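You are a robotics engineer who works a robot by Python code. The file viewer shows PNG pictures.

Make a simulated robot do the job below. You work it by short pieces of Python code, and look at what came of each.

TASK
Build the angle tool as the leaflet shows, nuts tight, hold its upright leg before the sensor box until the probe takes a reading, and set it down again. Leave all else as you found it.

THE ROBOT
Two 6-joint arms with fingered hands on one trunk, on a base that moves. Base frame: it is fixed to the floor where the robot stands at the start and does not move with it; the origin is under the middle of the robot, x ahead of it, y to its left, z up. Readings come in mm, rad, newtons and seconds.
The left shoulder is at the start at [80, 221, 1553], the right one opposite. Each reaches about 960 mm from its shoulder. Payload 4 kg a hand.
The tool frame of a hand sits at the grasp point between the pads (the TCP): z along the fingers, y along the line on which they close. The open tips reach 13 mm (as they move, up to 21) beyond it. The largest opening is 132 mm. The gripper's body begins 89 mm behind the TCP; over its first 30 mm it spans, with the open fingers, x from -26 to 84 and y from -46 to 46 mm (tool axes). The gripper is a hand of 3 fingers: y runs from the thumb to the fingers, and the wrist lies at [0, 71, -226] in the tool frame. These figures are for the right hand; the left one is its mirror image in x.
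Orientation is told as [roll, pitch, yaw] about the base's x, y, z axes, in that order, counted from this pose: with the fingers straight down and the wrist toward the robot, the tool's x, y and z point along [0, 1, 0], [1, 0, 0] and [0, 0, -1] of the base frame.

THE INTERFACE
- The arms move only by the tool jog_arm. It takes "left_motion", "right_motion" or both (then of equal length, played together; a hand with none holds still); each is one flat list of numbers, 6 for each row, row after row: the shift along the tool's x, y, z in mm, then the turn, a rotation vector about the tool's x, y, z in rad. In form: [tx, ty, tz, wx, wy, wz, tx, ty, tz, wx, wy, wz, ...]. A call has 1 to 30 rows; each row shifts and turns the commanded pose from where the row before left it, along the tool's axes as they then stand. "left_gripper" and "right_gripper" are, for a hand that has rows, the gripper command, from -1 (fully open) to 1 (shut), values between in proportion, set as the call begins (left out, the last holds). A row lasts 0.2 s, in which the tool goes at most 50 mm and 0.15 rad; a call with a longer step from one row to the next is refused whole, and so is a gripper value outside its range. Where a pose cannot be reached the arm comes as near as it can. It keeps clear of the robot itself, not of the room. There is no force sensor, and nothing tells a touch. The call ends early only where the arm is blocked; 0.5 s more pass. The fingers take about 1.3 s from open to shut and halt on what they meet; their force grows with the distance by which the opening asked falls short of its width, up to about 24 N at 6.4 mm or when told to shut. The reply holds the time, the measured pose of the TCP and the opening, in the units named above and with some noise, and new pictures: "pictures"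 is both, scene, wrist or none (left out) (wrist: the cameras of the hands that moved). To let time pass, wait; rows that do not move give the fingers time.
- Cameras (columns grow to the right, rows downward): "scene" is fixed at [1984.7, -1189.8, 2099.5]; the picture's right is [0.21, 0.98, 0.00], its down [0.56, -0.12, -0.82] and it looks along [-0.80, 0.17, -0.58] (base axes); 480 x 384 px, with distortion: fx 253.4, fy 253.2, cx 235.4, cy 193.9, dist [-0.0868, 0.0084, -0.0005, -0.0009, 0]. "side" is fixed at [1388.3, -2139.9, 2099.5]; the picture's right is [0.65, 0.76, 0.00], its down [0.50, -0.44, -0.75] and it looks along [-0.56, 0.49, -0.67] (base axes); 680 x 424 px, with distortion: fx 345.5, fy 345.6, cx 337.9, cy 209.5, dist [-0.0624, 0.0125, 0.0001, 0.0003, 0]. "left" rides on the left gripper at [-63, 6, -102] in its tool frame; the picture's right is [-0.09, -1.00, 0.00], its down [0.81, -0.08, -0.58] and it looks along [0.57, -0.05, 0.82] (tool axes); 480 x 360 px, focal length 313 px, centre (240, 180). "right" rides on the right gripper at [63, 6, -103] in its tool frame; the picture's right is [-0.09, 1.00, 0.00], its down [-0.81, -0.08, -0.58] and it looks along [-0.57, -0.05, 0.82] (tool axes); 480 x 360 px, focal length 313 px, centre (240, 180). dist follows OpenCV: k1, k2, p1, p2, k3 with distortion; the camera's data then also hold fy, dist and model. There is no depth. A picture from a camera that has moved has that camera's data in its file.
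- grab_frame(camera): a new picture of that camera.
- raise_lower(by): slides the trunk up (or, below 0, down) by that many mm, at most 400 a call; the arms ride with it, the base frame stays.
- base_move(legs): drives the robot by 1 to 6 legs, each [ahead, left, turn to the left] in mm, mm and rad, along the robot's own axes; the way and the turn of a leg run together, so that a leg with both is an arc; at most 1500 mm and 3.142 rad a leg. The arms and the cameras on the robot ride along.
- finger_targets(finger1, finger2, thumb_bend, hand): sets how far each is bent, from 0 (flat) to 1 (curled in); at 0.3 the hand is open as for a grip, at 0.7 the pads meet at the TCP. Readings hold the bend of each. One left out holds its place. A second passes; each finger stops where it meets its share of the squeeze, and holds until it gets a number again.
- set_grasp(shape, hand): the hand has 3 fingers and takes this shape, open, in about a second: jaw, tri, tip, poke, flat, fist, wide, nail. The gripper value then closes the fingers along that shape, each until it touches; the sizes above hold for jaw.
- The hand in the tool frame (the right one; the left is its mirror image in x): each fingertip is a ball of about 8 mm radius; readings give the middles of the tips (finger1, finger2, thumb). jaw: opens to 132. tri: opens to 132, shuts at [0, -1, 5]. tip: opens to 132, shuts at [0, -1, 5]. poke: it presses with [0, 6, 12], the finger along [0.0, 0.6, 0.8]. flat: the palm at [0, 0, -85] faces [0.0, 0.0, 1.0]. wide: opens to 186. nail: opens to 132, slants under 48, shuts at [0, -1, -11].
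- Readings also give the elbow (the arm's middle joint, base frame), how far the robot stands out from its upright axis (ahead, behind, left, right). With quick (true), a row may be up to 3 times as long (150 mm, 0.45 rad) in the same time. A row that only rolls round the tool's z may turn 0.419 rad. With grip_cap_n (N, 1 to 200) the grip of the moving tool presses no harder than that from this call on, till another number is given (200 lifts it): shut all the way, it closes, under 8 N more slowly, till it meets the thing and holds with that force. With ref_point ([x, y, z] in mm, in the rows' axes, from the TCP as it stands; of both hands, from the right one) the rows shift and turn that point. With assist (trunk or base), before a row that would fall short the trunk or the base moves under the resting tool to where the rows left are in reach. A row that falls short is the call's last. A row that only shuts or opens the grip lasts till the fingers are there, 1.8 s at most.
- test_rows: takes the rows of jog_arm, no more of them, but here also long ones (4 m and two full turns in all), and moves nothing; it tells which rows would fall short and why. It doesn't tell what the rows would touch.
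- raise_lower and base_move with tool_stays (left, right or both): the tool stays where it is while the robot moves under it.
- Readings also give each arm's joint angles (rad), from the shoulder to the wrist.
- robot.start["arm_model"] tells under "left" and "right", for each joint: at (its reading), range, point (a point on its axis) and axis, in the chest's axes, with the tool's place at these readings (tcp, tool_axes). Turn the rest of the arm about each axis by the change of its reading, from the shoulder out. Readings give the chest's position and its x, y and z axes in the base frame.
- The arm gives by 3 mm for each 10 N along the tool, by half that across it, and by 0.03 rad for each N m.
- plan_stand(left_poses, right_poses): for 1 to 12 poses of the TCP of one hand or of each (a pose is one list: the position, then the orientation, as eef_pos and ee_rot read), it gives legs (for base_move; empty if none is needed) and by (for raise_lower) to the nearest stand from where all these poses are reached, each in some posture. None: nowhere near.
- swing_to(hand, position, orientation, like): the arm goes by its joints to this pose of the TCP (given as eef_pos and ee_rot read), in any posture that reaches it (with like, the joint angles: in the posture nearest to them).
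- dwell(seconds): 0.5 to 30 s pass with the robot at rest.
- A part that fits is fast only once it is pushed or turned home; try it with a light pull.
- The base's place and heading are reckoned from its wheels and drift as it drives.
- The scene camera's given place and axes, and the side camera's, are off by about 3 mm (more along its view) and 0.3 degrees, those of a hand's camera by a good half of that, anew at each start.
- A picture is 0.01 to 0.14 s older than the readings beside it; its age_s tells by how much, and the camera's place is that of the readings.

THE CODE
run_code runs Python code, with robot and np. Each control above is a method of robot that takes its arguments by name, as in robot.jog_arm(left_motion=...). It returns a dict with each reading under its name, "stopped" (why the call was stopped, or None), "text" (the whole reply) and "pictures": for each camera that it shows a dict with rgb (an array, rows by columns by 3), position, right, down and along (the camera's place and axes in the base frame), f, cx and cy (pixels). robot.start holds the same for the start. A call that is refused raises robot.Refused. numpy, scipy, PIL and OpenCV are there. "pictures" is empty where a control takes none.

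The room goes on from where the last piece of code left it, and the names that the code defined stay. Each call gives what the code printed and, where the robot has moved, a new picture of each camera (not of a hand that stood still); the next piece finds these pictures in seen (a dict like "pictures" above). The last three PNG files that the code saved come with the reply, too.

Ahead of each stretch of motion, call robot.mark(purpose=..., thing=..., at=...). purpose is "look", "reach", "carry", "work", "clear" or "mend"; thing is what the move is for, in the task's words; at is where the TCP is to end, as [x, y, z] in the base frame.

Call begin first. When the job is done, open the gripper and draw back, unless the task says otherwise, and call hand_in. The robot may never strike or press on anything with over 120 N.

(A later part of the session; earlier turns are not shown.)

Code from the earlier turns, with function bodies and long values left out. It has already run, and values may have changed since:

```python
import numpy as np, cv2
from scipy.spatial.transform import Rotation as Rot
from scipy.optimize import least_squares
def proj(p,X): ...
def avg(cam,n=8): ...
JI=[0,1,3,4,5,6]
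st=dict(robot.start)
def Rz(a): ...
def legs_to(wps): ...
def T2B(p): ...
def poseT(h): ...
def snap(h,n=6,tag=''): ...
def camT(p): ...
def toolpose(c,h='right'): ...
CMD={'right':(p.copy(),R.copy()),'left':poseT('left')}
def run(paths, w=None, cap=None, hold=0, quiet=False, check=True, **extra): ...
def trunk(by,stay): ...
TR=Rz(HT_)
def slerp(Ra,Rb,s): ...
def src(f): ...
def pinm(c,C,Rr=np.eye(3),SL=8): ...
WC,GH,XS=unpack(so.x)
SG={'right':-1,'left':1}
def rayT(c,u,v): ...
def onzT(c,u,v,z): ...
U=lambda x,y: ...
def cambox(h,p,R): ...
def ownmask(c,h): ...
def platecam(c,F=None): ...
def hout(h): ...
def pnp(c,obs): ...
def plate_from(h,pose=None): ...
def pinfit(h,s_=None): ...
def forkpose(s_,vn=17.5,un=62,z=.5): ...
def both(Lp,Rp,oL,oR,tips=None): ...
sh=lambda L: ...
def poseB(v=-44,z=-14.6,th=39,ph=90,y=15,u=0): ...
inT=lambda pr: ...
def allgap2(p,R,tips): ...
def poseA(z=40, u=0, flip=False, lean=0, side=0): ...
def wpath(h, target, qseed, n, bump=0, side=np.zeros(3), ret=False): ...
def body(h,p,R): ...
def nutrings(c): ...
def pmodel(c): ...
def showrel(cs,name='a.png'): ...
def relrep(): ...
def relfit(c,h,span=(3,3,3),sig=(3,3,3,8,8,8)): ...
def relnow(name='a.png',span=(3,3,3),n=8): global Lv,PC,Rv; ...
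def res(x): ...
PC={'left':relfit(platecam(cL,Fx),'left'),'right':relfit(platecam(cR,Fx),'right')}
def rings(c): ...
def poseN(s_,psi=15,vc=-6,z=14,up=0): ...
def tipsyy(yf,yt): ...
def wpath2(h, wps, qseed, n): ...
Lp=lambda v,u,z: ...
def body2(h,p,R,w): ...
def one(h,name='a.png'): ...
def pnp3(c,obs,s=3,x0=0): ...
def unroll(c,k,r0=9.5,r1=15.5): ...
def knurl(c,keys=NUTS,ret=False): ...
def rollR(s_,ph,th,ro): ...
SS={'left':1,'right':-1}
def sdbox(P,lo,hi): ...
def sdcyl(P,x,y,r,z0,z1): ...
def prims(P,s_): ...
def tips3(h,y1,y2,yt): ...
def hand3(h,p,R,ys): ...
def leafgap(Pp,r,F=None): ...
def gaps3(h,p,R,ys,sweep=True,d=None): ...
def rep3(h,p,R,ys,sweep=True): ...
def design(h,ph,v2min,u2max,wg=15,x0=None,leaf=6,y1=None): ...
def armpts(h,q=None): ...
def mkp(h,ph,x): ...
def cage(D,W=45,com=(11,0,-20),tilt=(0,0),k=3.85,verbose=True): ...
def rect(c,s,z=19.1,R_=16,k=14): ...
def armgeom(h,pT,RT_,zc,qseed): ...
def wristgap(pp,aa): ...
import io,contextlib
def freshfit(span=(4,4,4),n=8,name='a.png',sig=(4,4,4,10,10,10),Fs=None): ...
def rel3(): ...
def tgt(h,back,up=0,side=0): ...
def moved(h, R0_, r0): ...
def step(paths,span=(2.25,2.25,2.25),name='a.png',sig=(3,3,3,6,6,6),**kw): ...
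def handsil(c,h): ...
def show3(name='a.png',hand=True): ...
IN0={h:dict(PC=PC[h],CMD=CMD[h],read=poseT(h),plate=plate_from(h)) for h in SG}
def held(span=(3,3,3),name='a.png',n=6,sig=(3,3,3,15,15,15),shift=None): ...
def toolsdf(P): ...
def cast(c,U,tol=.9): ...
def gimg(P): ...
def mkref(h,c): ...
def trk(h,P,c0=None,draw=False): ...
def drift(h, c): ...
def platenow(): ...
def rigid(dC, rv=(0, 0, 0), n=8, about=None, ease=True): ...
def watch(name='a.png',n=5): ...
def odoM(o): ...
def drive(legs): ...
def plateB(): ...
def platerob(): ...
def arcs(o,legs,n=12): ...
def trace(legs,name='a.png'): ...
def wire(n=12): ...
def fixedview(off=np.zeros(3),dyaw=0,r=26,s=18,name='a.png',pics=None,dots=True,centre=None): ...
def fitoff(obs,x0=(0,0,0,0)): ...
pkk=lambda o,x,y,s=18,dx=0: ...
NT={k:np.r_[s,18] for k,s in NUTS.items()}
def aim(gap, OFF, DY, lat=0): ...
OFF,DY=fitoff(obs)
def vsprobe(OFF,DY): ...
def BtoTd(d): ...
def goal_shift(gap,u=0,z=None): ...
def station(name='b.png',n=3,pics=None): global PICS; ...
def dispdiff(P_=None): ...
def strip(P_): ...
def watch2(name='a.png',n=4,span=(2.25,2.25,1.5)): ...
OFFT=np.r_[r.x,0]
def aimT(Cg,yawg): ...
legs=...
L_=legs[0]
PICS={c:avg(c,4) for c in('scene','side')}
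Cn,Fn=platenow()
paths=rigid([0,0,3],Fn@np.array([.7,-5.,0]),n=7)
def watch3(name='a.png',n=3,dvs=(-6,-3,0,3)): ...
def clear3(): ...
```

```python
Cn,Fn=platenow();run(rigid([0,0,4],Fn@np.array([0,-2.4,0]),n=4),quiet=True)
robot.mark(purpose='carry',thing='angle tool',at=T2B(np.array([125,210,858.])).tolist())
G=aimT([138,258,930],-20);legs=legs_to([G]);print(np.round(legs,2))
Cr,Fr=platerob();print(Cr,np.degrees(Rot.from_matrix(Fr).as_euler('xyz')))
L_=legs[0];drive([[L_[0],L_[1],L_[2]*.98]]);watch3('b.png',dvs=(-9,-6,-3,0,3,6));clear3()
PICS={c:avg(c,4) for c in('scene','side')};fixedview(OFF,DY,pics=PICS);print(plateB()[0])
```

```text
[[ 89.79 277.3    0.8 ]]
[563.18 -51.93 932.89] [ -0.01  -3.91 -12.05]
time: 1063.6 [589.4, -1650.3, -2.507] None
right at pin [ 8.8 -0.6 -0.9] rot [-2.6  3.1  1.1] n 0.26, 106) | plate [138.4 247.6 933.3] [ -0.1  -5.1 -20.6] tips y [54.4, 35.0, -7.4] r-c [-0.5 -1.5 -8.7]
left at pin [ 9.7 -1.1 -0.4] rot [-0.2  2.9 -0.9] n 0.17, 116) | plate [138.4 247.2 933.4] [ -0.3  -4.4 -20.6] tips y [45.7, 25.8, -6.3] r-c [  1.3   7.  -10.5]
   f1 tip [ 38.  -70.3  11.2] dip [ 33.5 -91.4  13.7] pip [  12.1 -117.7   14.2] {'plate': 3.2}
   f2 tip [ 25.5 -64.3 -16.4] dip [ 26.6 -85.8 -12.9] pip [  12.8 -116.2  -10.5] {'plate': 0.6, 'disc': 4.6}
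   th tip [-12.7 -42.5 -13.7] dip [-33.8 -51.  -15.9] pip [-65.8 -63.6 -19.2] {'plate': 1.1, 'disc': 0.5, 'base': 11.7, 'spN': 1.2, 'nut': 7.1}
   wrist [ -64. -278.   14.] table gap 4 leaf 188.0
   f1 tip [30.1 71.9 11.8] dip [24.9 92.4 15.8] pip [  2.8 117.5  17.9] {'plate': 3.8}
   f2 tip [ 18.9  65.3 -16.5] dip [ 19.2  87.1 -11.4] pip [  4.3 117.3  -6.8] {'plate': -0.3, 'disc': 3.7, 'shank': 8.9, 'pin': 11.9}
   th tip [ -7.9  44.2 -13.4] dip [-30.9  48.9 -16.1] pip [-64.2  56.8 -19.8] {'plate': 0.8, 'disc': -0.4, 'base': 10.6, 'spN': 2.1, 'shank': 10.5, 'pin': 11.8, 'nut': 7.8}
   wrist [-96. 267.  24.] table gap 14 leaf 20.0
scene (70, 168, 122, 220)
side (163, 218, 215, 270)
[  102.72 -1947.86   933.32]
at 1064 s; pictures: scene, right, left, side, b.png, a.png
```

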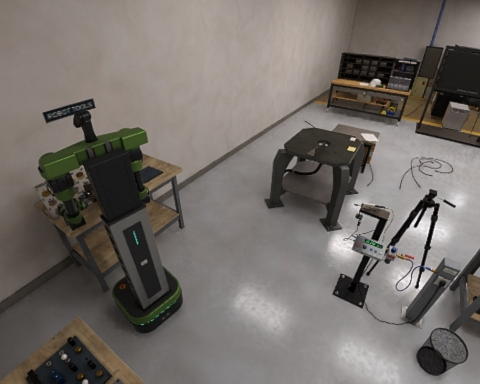

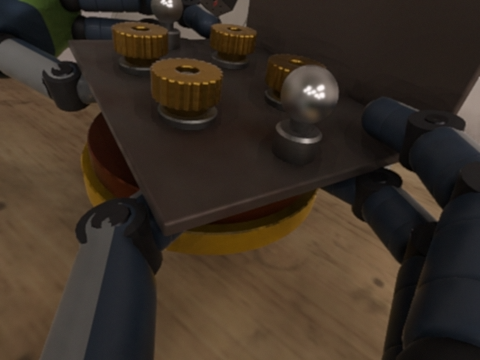

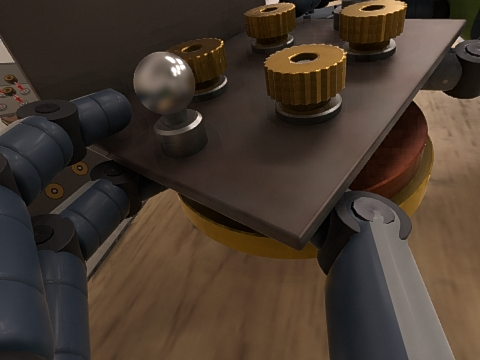

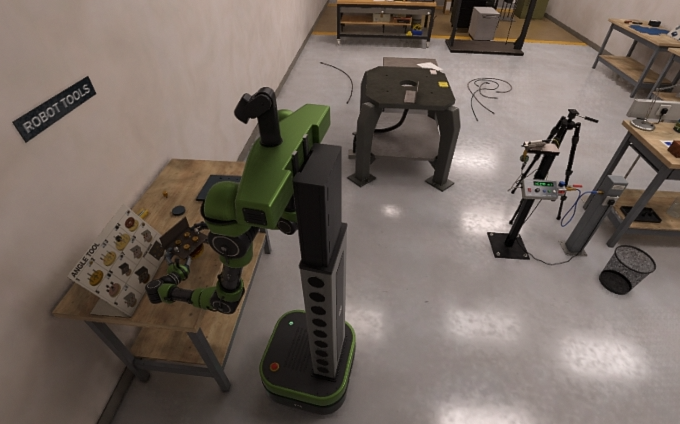

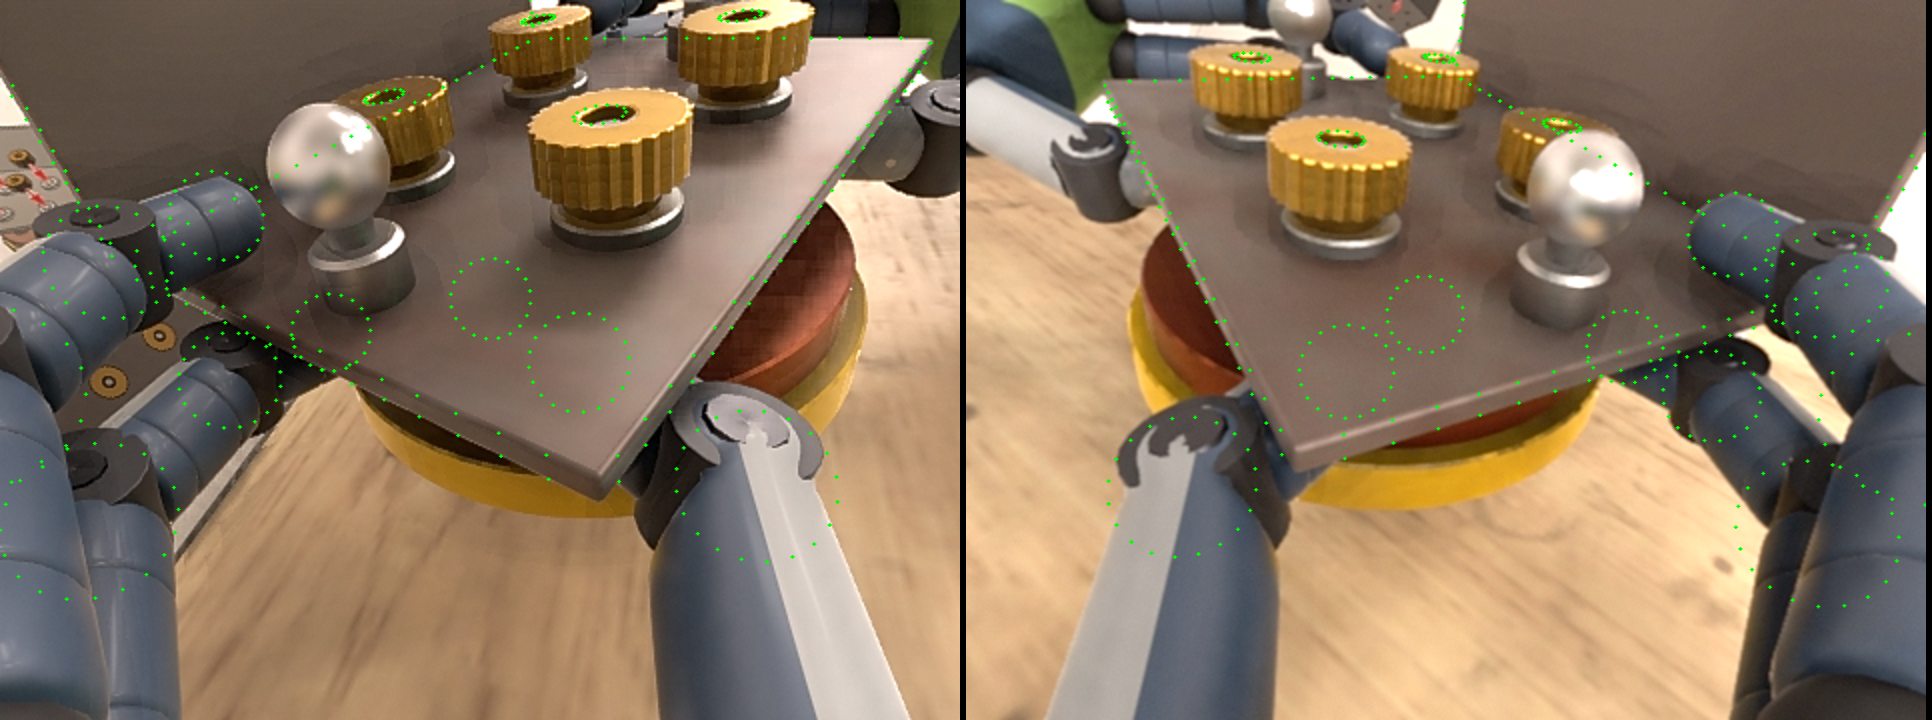

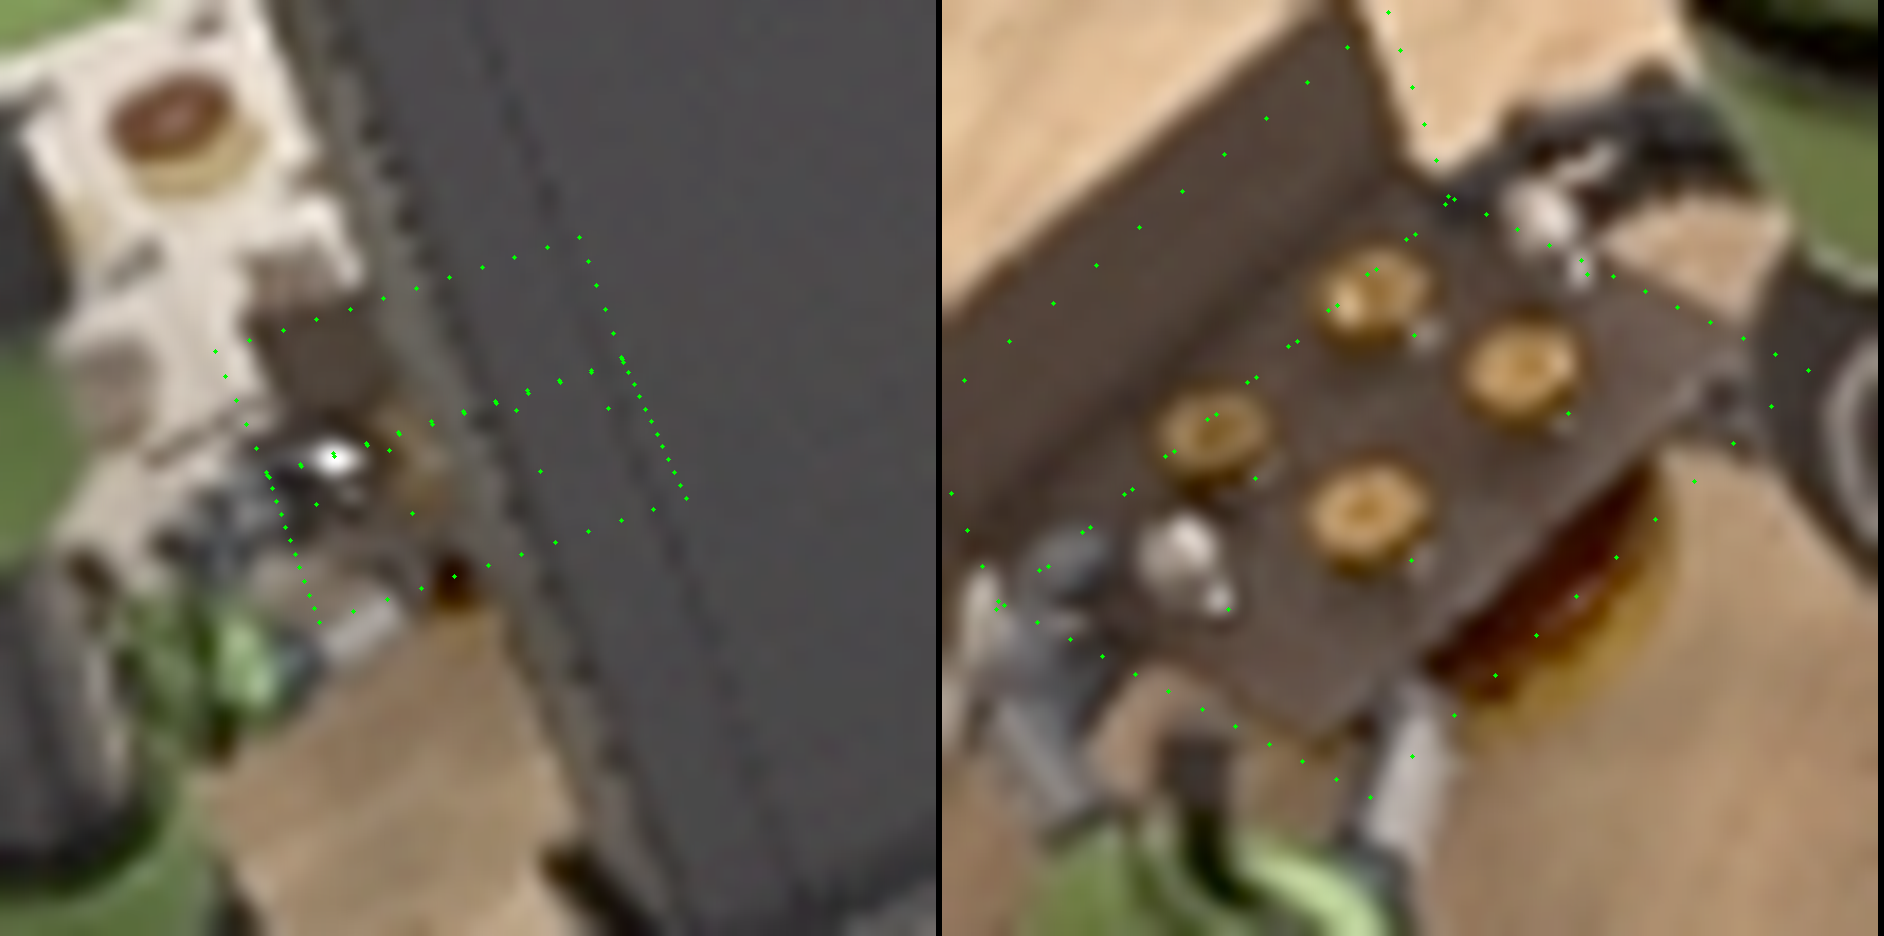

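```python
b_=(163,218);Cb,Fb=plateB()
ob=[(NT['FR'],(1374,292)),(NT['NR'],(1522,369)),(NT['FL'],(1213,433)),(NT['NL'],(1366,512))]
r=least_squares(lambda x:np.concatenate([proj(WC['SD'],[Cb+Fb@np.array(X,float)+[x[0],x[1],-2]])[0]-pkk(b_,*U,18,942) for X,U in ob]),[0,0]);OFF2=np.r_[r.x,0]
TSH=TR.T@(OFF2-OFFT);Cn,Fn=platenow();print('offset',OFF2.round(1),'tool on the table at',(Cn+TSH).round(0))
paths=rigid([0,0,-55],Fn@np.array([0,4.4,0]),n=11)
for k,(p,R) in enumerate(paths['right']): paths['right'][k]=(p,Rot.from_rotvec(Fn[:,0]*np.radians(-1.6)*min(1,(k+1)/6)).as_matrix()@R)
for h in SG:
    q,ok,pp,aa=armgeom(h,*paths[h][-1],st['chest position'][2],np.array(st[h+'_joint angles']));print(h,q[JI].round(2),wristgap(pp+TSH,aa))
run(paths,quiet=True);watch3('a.png');clear3()
for h in SG: print(h,poseT(h)[0],IN0[h]['read'][0])
```

```text
offset [13.  -6.9  0. ] tool on the table at [144. 244. 933.]
right [ 0.23  0.02  1.34  1.3  -1.67 -0.42] [ 42.  18.  54. 258. 257. 296.]
left [ 0.01  0.27  1.04  1.26 -1.74 -0.52] [ 44.  23.  60. 109. 108. 152.]
right at pin [ 8.3 -2.3 -0.1] rot [-1.5  2.3  1.5] n 0.18, 95) | plate [134.9 245.6 880. ] [ -0.4  -1.2 -20.7] tips y [54.4, 36.2, -6.5] r-c [-3.6 -2.1 -7.6]
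left at pin [ 9.9 -0.4 -0.2] rot [-0.2  2.4 -0.7] n 0.18, 114) | plate [138.1 245.1 878.9] [ -0.4  -0.9 -20.6] tips y [45.7, 26.5, -5.3] r-c [ -0.    4.6 -10.1]
   f1 tip [ 38.8 -68.6  10.1] dip [ 34.2 -89.6  13.1] pip [  12.5 -115.8   14.4] {'plate': 2.1}
   f2 tip [ 26.9 -63.7 -17.2] dip [ 27.5 -85.1 -13.3] pip [  13.1 -115.1  -10.3] {'plate': 0.9, 'disc': 4.0}
   th tip [-11.4 -41.4 -14.4] dip [-33.3 -49.4 -16.3] pip [-65.4 -61.8 -19. ] {'plate': 1.8, 'disc': -0.0, 'base': 11.2, 'spN': 0.3, 'nut': 7.5}
   wrist [ -65. -276.   18.] table gap 8 leaf 189.0
   f1 tip [30.1 71.  11.3] dip [25.  91.6 15.3] pip [  3.  116.8  17.7] {'plate': 3.3}
   f2 tip [ 19.1  65.  -16.7] dip [ 19.3  86.7 -11.6] pip [  4.3 116.8  -7. ] {'plate': -0.1, 'disc': 3.3, 'shank': 9.2}
   th tip [ -7.6  44.1 -13.3] dip [-31.2  48.4 -16.1] pip [-64.6  56.4 -19.4] {'plate': 0.7, 'disc': -0.4, 'base': 10.8, 'spN': 1.7, 'shank': 10.5, 'pin': 11.7, 'nut': 7.7}
   wrist [-95. 267.  25.] table gap 15 leaf 20.0
right [110.63 203.34 867.4 ] [189.68 184.38 857.5 ]
left [150.35 294.28 866.9 ] [234.2  275.82 859.1 ]
at 1066 s; pictures: scene, right, left, side, a.png
```

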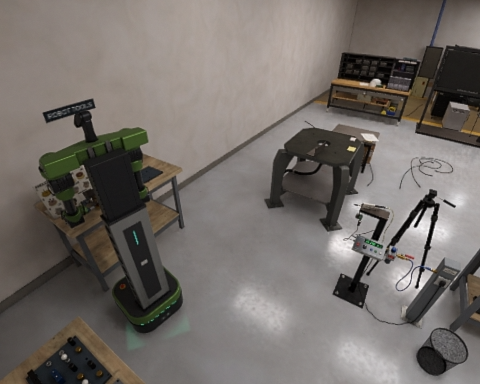

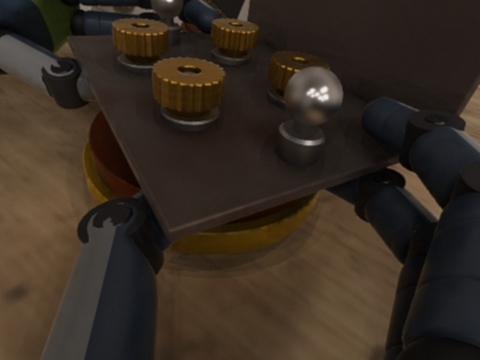

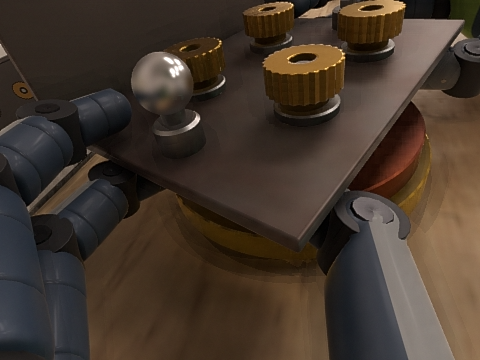

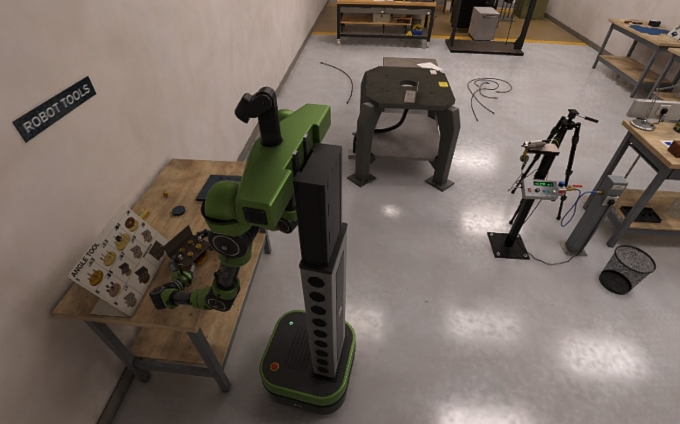

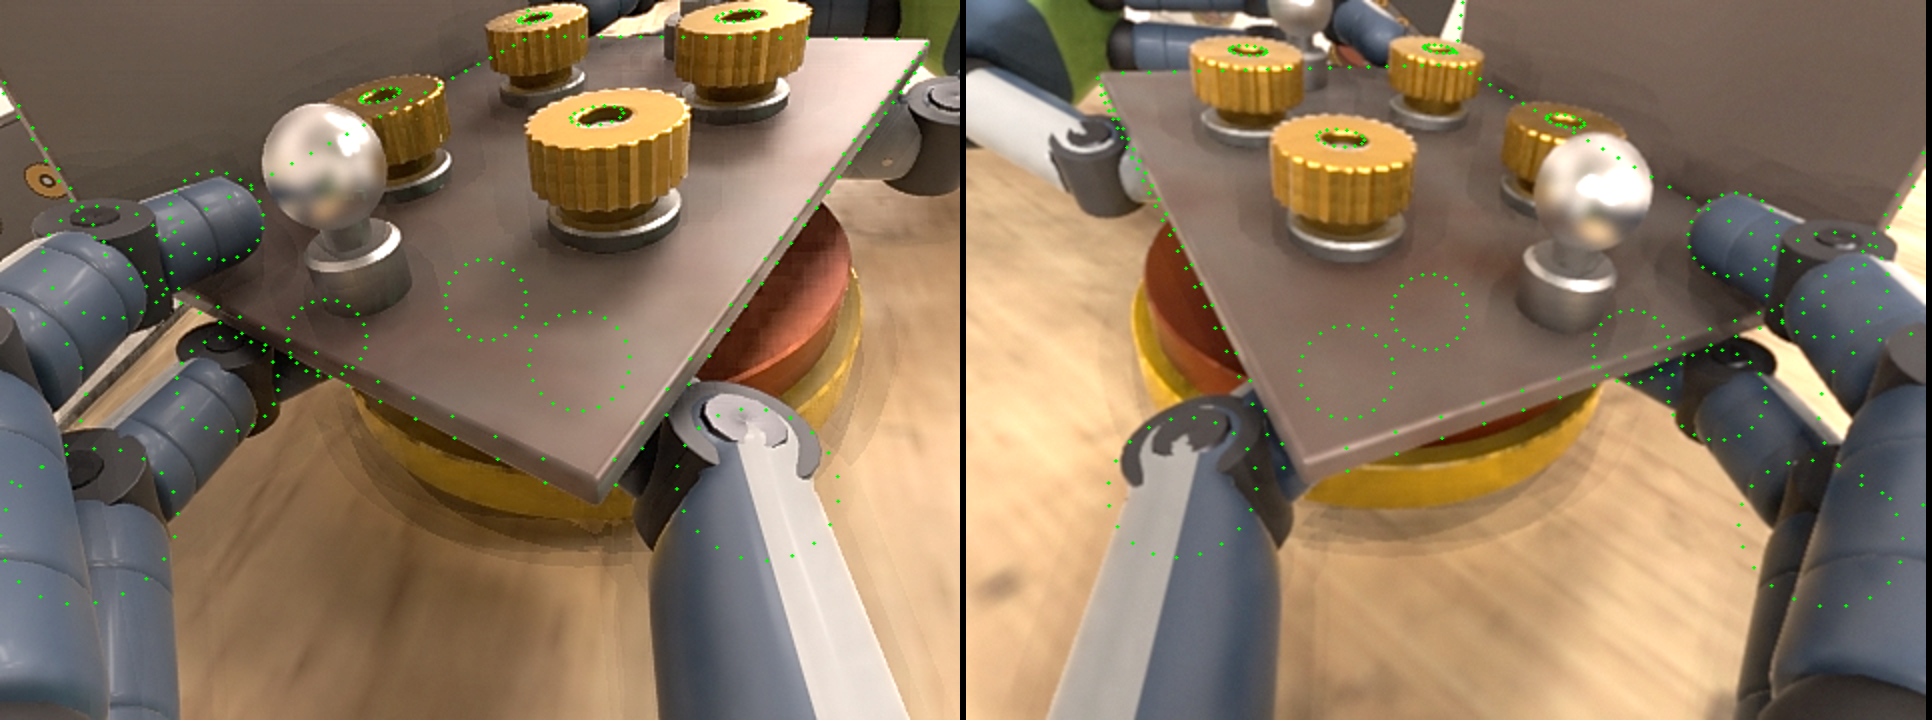

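```python
dH=st['robot x, y, heading'][2]-(-2.567);paths={}
for h in SG:
    p,R=CMD[h];R1_=Rz(dH)@IN0[h]['CMD'][1];z1=IN0[h]['CMD'][0][2]+2.5;print(h,p,z1,np.degrees(Fn.T@Rot.from_matrix(R1_@R.T).as_rotvec()).round(1))
    paths[h]=[(np.r_[p[:2],p[2]+(z1-p[2])*s],slerp(R,R1_,t)) for s,t in zip((.08,.2,.34,.47,.59,.7,.8,.89,.96,1),(.03,.09,.17,.26,.38,.52,.68,.83,.95,1))]
run(paths,quiet=True);watch3('a.png');clear3()
for h in SG: print(h,poseT(h)[0],IN0[h]['read'][0])
```

```text
right [114.24 205.44 874.98] 860.2595956677083 [0.4 5.7 0. ]
left [150.4  289.66 877.04] 859.8796415389825 [-1.2  5.7  0.1]
right at pin [ 9.4 -2.9  0.1] rot [-0.9  0.1  0.2] n 0.24, 101) | plate [137.6 246.  870.4] [ -0.    0.2 -21.4] tips y [54.4, 35.6, -6.5] r-c [-3.3 -0.3 -2.6]
left at pin [8.  1.6 2.3] rot [ 0.5  3.5 -1.2] n 0.32, 94) | plate [135.7 246.  872.3] [ -0.4   3.7 -21.7] tips y [45.7, 23.8, -3.5] r-c [-1.2  2.8 -1.6]
   f1 tip [ 38.2 -67.    8.6] dip [ 34.2 -88.1  11.9] pip [  13.2 -114.8   14.3] {'plate': 0.6}
   f2 tip [ 24.7 -62.4 -18.4] dip [ 26.2 -83.8 -14.4] pip [  12.8 -114.1  -10.4] {'plate': 1.7, 'disc': 1.7, 'base': 11.0}
   th tip [-13.4 -41.2 -14.4] dip [-35.2 -49.7 -15.4] pip [-67.1 -62.9 -16.7] {'plate': 1.8, 'disc': 1.0, 'spN': -0.3, 'nut': 7.0}
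   wrist [ -60. -276.   23.] table gap 12 leaf 188.0
   f1 tip [31.8 69.5  9.4] dip [26.5 90.1 13.1] pip [  4.3 115.1  14.7] {'plate': 1.4}
   f2 tip [ 19.4  61.4 -19.5] dip [ 20.2  83.3 -14.5] pip [  5.7 114.  -10.2] {'plate': 1.7, 'disc': -1.0, 'base': 9.8, 'shank': 10.3}
   th tip [ -3.7  43.  -15.1] dip [-28.7  46.  -18.8] pip [-62.1  53.7 -23. ] {'plate': 2.5, 'disc': -4.0, 'base': 7.0, 'spN': -0.0, 'shank': 10.9, 'nut': 9.7}
   wrist [-95. 265.  18.] table gap 8 leaf 17.0
right [110.96 205.11 857.7 ] [189.68 184.38 857.5 ]
left [149.25 292.43 858.3 ] [234.2  275.82 859.1 ]
at 1069 s; pictures: scene, right, left, side, a.png
```

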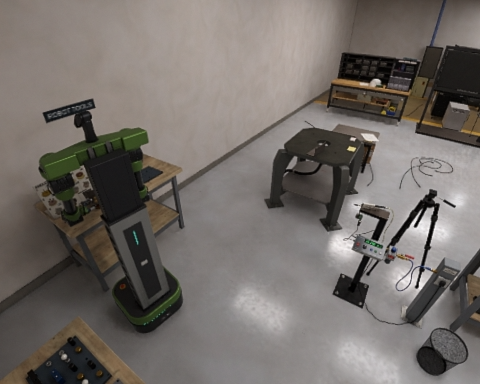

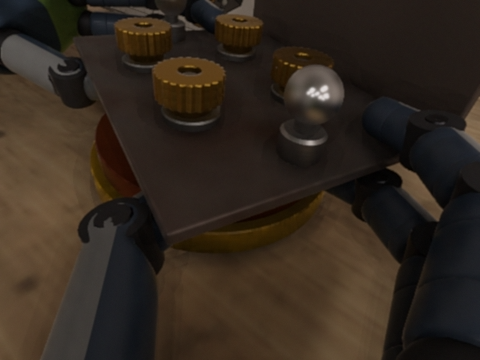

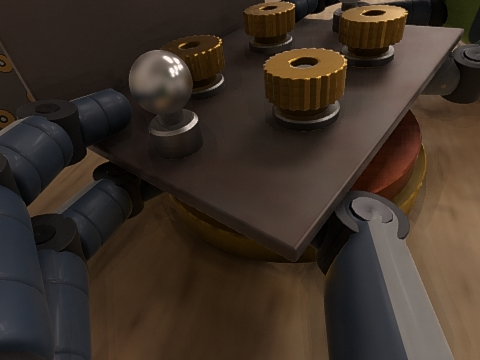

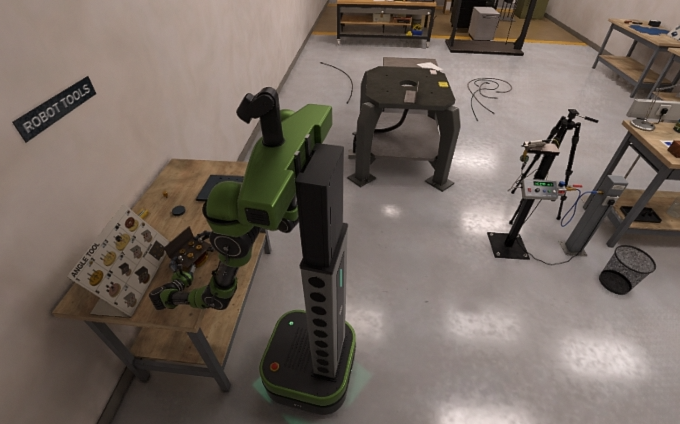

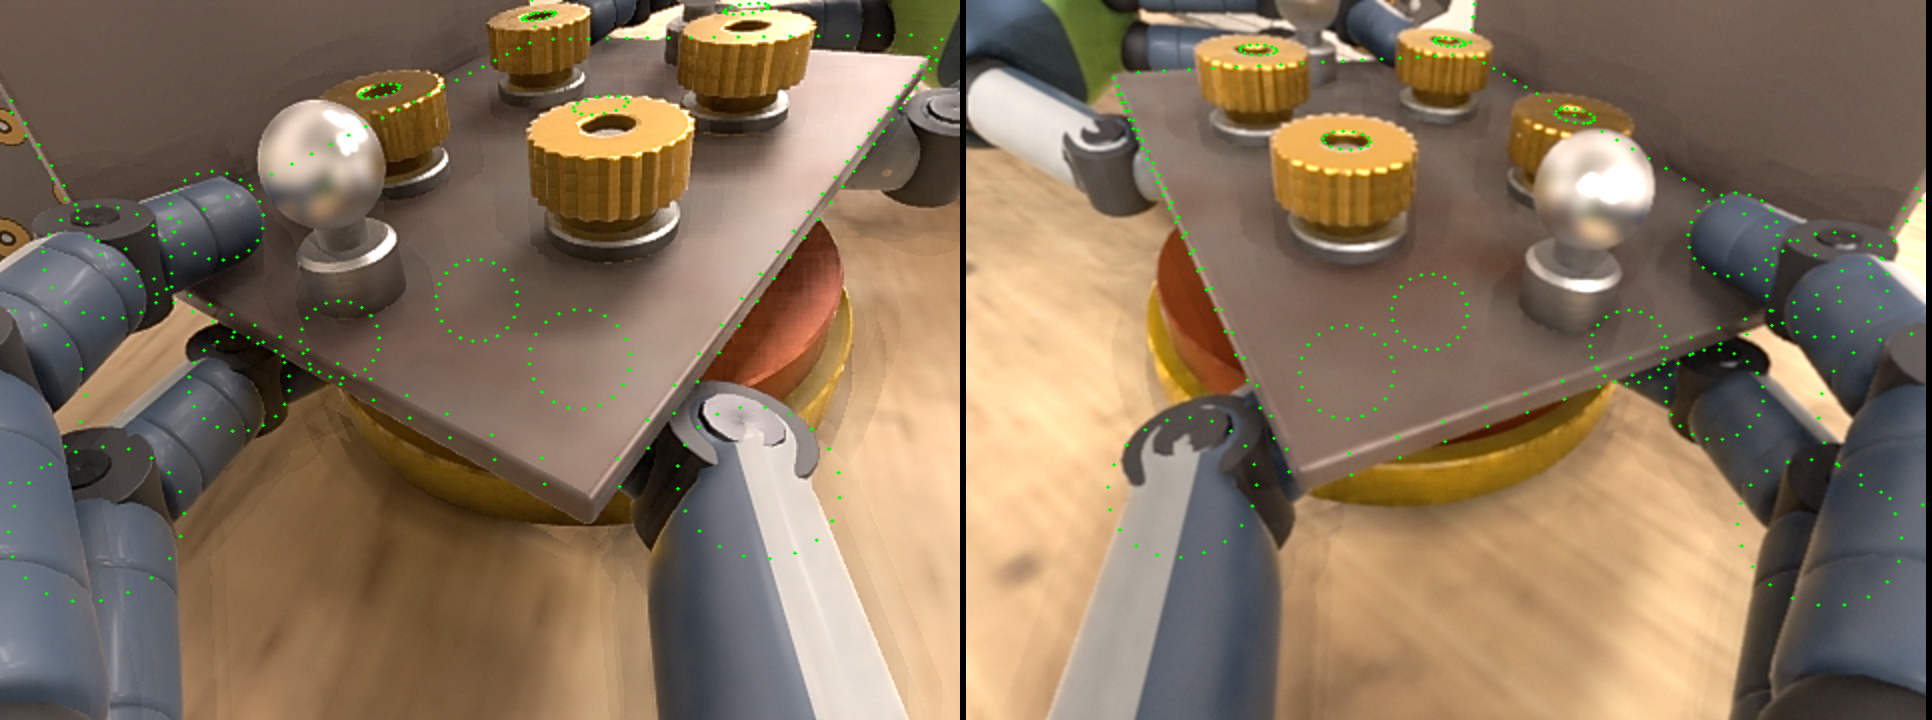

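```python
Fp=plate_from('right');c=platecam(camT(snap('left',6)),Fp);c=relfit(c,'left',(2.25,2.25,2.25),(3,3,3,10,10,10));PC['left']=c;c['q']='-'
print(drift('left',c));rel3();clear3();show3('a.png')
```

```text
left fit [ 0.2  0.5 -0.3 -1.9 -0.2 -0.6] [0.08 0.07 0.13 0.82 0.8  0.62] (0.17, 115)
at pin [9.5 1.4 0.9] rot [ 0.7 -0.1 -1. ] n -
right off plan: along -4.2 toward fingers -9.8 up -0.5 rot [ 1.  -0.2  0.2] tips [[39.0, -65.8, 8.2], [24.7, -62.5, -18.4], [-12.6, -39.8, -14.3]]
    plate [137.6 246.  870.4] [ -0.02   0.24 -21.43] read-cmd [-3.3 -0.3 -2.6] [ 1.2 -0.  -0.8]
left off plan: along -5.9 toward fingers -9.6 up -1.3 rot [-0.4 -0.1  1.4] tips [[31.8, 68.3, 8.9], [16.9, 61.1, -19.5], [-6.6, 43.4, -12.7]]
    plate [137.3 245.2 870.7] [ -0.11   0.16 -21.44] read-cmd [-1.2  2.8 -1.6] [-1.2 -0.2  1. ]
   f1 tip [ 38.2 -67.    8.6] dip [ 34.2 -88.1  11.9] pip [  13.2 -114.8   14.3] {'plate': 0.6}
   f2 tip [ 24.7 -62.4 -18.4] dip [ 26.2 -83.8 -14.4] pip [  12.8 -114.1  -10.4] {'plate': 1.7, 'disc': 1.7, 'base': 11.0}
   th tip [-13.4 -41.2 -14.4] dip [-35.2 -49.7 -15.4] pip [-67.1 -62.9 -16.7] {'plate': 1.8, 'disc': 1.0, 'spN': -0.3, 'nut': 7.0}
   wrist [ -60. -276.   23.] table gap 12 leaf 188.0
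   f1 tip [30.9 69.6  8.8] dip [25.8 90.2 12.6] pip [  3.9 115.3  15.5] {'plate': 0.8}
   f2 tip [ 16.7  61.4 -19.3] dip [ 17.8  83.4 -14.5] pip [  3.8 114.2  -9.4] {'plate': 1.7, 'disc': -1.3, 'base': 10.0, 'shank': 7.9}
   th tip [ -6.2  43.2 -13.4] dip [-31.4  46.2 -15.6] pip [-65.   54.  -17.7] {'plate': 0.8, 'disc': 0.1, 'base': 11.5, 'spN': -0.1, 'shank': 10.9, 'nut': 7.0}
   wrist [-94. 265.  24.] table gap 14 leaf 20.0
at 1069 s; pictures: a.png
```

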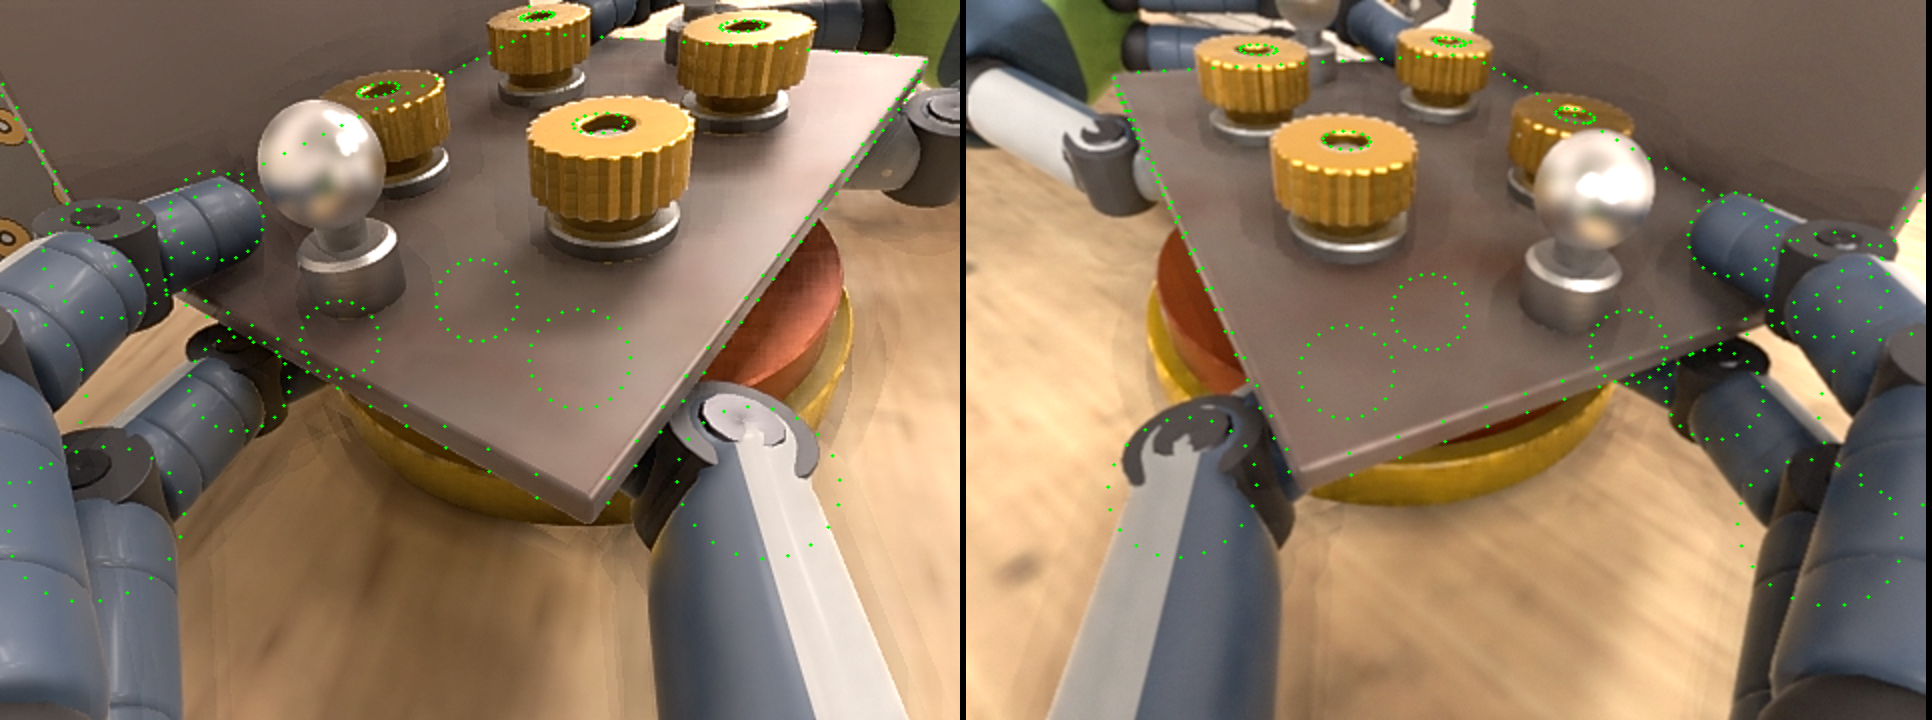

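```python
Cn,Fn=platenow();DOWN=dict(plate=(Cn,Fn))
WD={'left':-Fn@np.array([np.sin(np.radians(31)),-np.cos(np.radians(31)),0]),'right':-Fn@np.array([np.sin(np.radians(26)),np.cos(np.radians(26)),0])}
for h in SG:
    p,R=toolpose(PC[h],h);t=st[h+'_fingertips'];g,_=gaps3(h,p+[0,0,.4],R,(t[0][1],t[1][1],-t[2][1]),True,-Fn.T@WD[h]);print(h,{k:v_.round(1).tolist() for k,v_ in g.items() if v_.min()<8})
paths={h:[(CMD[h][0]+WD[h]*[1,1,0]*d+[0,0,-min(d/12,1)*(.9 if h=='right' else .6)],CMD[h][1]) for d in(1.5,5,10,17,25,34,44,54,63,69,72)] for h in SG}
robot.mark(purpose='clear',thing='angle tool',at=T2B(paths['right'][-1][0]).tolist())
run(paths,quiet=True)
freshfit(Fs={h:(Cn,Fn) for h in SG},span=(3,3,3),name=None);show3('a.png');rel3()
```

```text
right {'plate': [1.0, 1.3, 1.4], 'disc': [30.0, 2.0, 1.4], 'spN': [59.5, 44.3, -0.3], 'nut': [19.9, 20.0, 6.6]}
left {'plate': [1.2, 1.3, 0.4], 'disc': [29.8, -0.9, 0.4], 'spN': [55.0, 37.2, -0.1], 'shank': [21.4, 5.1, 5.3], 'pin': [14.2, 11.6, 8.0], 'nut': [20.9, 20.7, 6.7]}
right fit [ 1.4 -0.9  0.1  2.1 -1.4  8.1] [0.24 0.23 0.22 1.3  1.5  0.77] (0.13, 102)
left fit [-1.6  1.1  5.9 -4.6  9.  -0.9] [0.26 1.11 0.29 2.39 5.83 1.07] (0.12, 69)
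Traceback (most recent call last):
  File "code437", line 8, in <module>
    freshfit(Fs={h:(Cn,Fn) for h in SG},span=(3,3,3),name=None);show3('a.png');rel3()
    ~~~~~~~~^^^^^^^^^^^^^^^^^^^^^^^^^^^^^^^^^^^^^^^^^^^^^^^^^^^
  File "code408", line 4, in freshfit
    showrel([PC['left'],PC['right']],name)
    ~~~~~~~^^^^^^^^^^^^^^^^^^^^^^^^^^^^^^^
  File "code368", line 11, in showrel
    def showrel(cs,name='a.png'): side_by([overlay(pmodel(c)+nutrings(c)+[(c,circ(np.array([0,0,-25.]),60,n=60))],c['img'],(0,0,480,360),2,gain=1.6 if c['h']=='left' else 2.1) for c in cs],name)
                                  ~~~~~~~^^^^^^^^^^^^^^^^^^^^^^^^^^^^^^^^^^^^^^^^^^^^^^^^^^^^^^^^^^^^^^^^^^^^^^^^^^^^^^^^^^^^^^^^^^^^^^^^^^^^^^^^^^^^^^^^^^^^^^^^^^^^^^^^^^^^^^^^^^^^^^^^^^^^^^^^^
  File "code138", line 4, in side_by
    im.save(name)
    ~~~~~~~^^^^^^
ValueError: unknown file extension:
at 1072 s; pictures: scene, right, left, side
```

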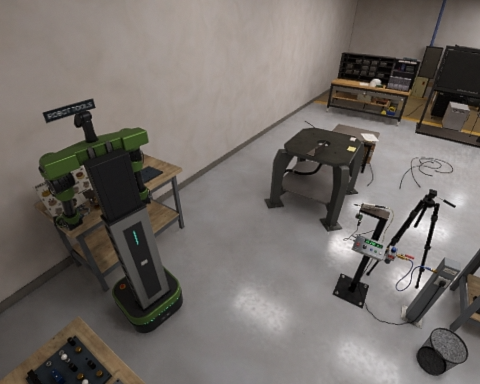

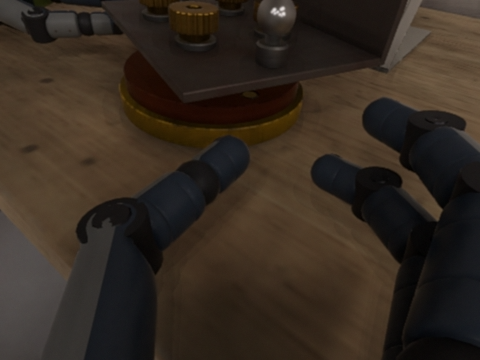

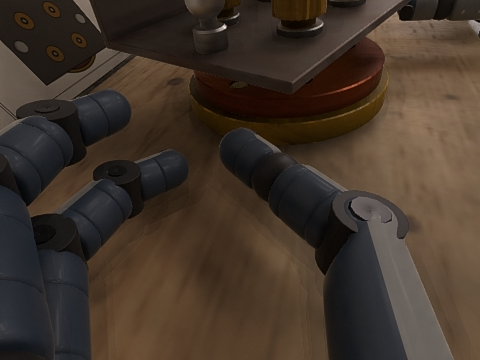

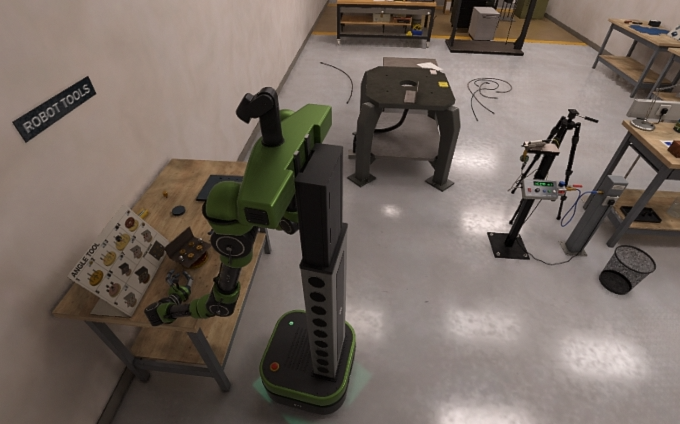

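```python
paths={h:[(CMD[h][0]+WD[h]*[1,1,0]*4*s+[0,0,30*s],CMD[h][1]) for s in(.06,.2,.4,.62,.82,.95,1)] for h in SG}
robot.mark(purpose='clear',thing='angle tool',at=T2B(paths['right'][-1][0]+[0,0,65]).tolist())
run(paths,w=132,quiet=True);trunk(65,None)
freshfit(Fs={h:DOWN['plate'] for h in SG},span=(3,3,3),n=12,name='b.png');show3('a.png',False)
for h in SG: C1,F1=plate_from(h);print(h,C1.round(1),np.degrees(Rot.from_matrix(F1).as_euler('xyz')).round(2),st[h+'_shape'],st[h+'_grip_width'])
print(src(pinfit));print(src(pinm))
```

```text
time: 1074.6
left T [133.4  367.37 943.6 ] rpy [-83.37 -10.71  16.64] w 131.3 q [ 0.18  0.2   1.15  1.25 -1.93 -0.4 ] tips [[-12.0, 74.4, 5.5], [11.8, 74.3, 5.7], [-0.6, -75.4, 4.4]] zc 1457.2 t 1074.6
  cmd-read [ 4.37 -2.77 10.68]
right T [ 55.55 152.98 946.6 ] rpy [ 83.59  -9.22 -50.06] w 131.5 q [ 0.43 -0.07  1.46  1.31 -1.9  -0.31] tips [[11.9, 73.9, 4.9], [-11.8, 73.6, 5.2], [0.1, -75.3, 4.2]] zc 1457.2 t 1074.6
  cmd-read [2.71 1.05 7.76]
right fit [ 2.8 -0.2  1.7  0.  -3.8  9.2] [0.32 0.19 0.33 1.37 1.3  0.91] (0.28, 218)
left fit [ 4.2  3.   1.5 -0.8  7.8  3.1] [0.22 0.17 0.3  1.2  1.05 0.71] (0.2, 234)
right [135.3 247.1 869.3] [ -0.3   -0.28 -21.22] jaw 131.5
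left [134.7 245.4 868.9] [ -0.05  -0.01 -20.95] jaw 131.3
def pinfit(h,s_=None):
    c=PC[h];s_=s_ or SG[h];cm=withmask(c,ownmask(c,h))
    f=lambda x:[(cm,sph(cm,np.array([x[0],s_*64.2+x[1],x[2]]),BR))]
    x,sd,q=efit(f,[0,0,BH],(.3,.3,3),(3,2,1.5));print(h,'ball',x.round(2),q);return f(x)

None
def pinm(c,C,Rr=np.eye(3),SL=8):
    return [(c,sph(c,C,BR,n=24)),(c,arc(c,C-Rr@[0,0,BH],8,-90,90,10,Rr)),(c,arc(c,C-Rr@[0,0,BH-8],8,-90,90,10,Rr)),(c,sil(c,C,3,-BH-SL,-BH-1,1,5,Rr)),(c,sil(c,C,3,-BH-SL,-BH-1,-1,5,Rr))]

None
at 1075 s; pictures: scene, right, left, side, b.png, a.png
```

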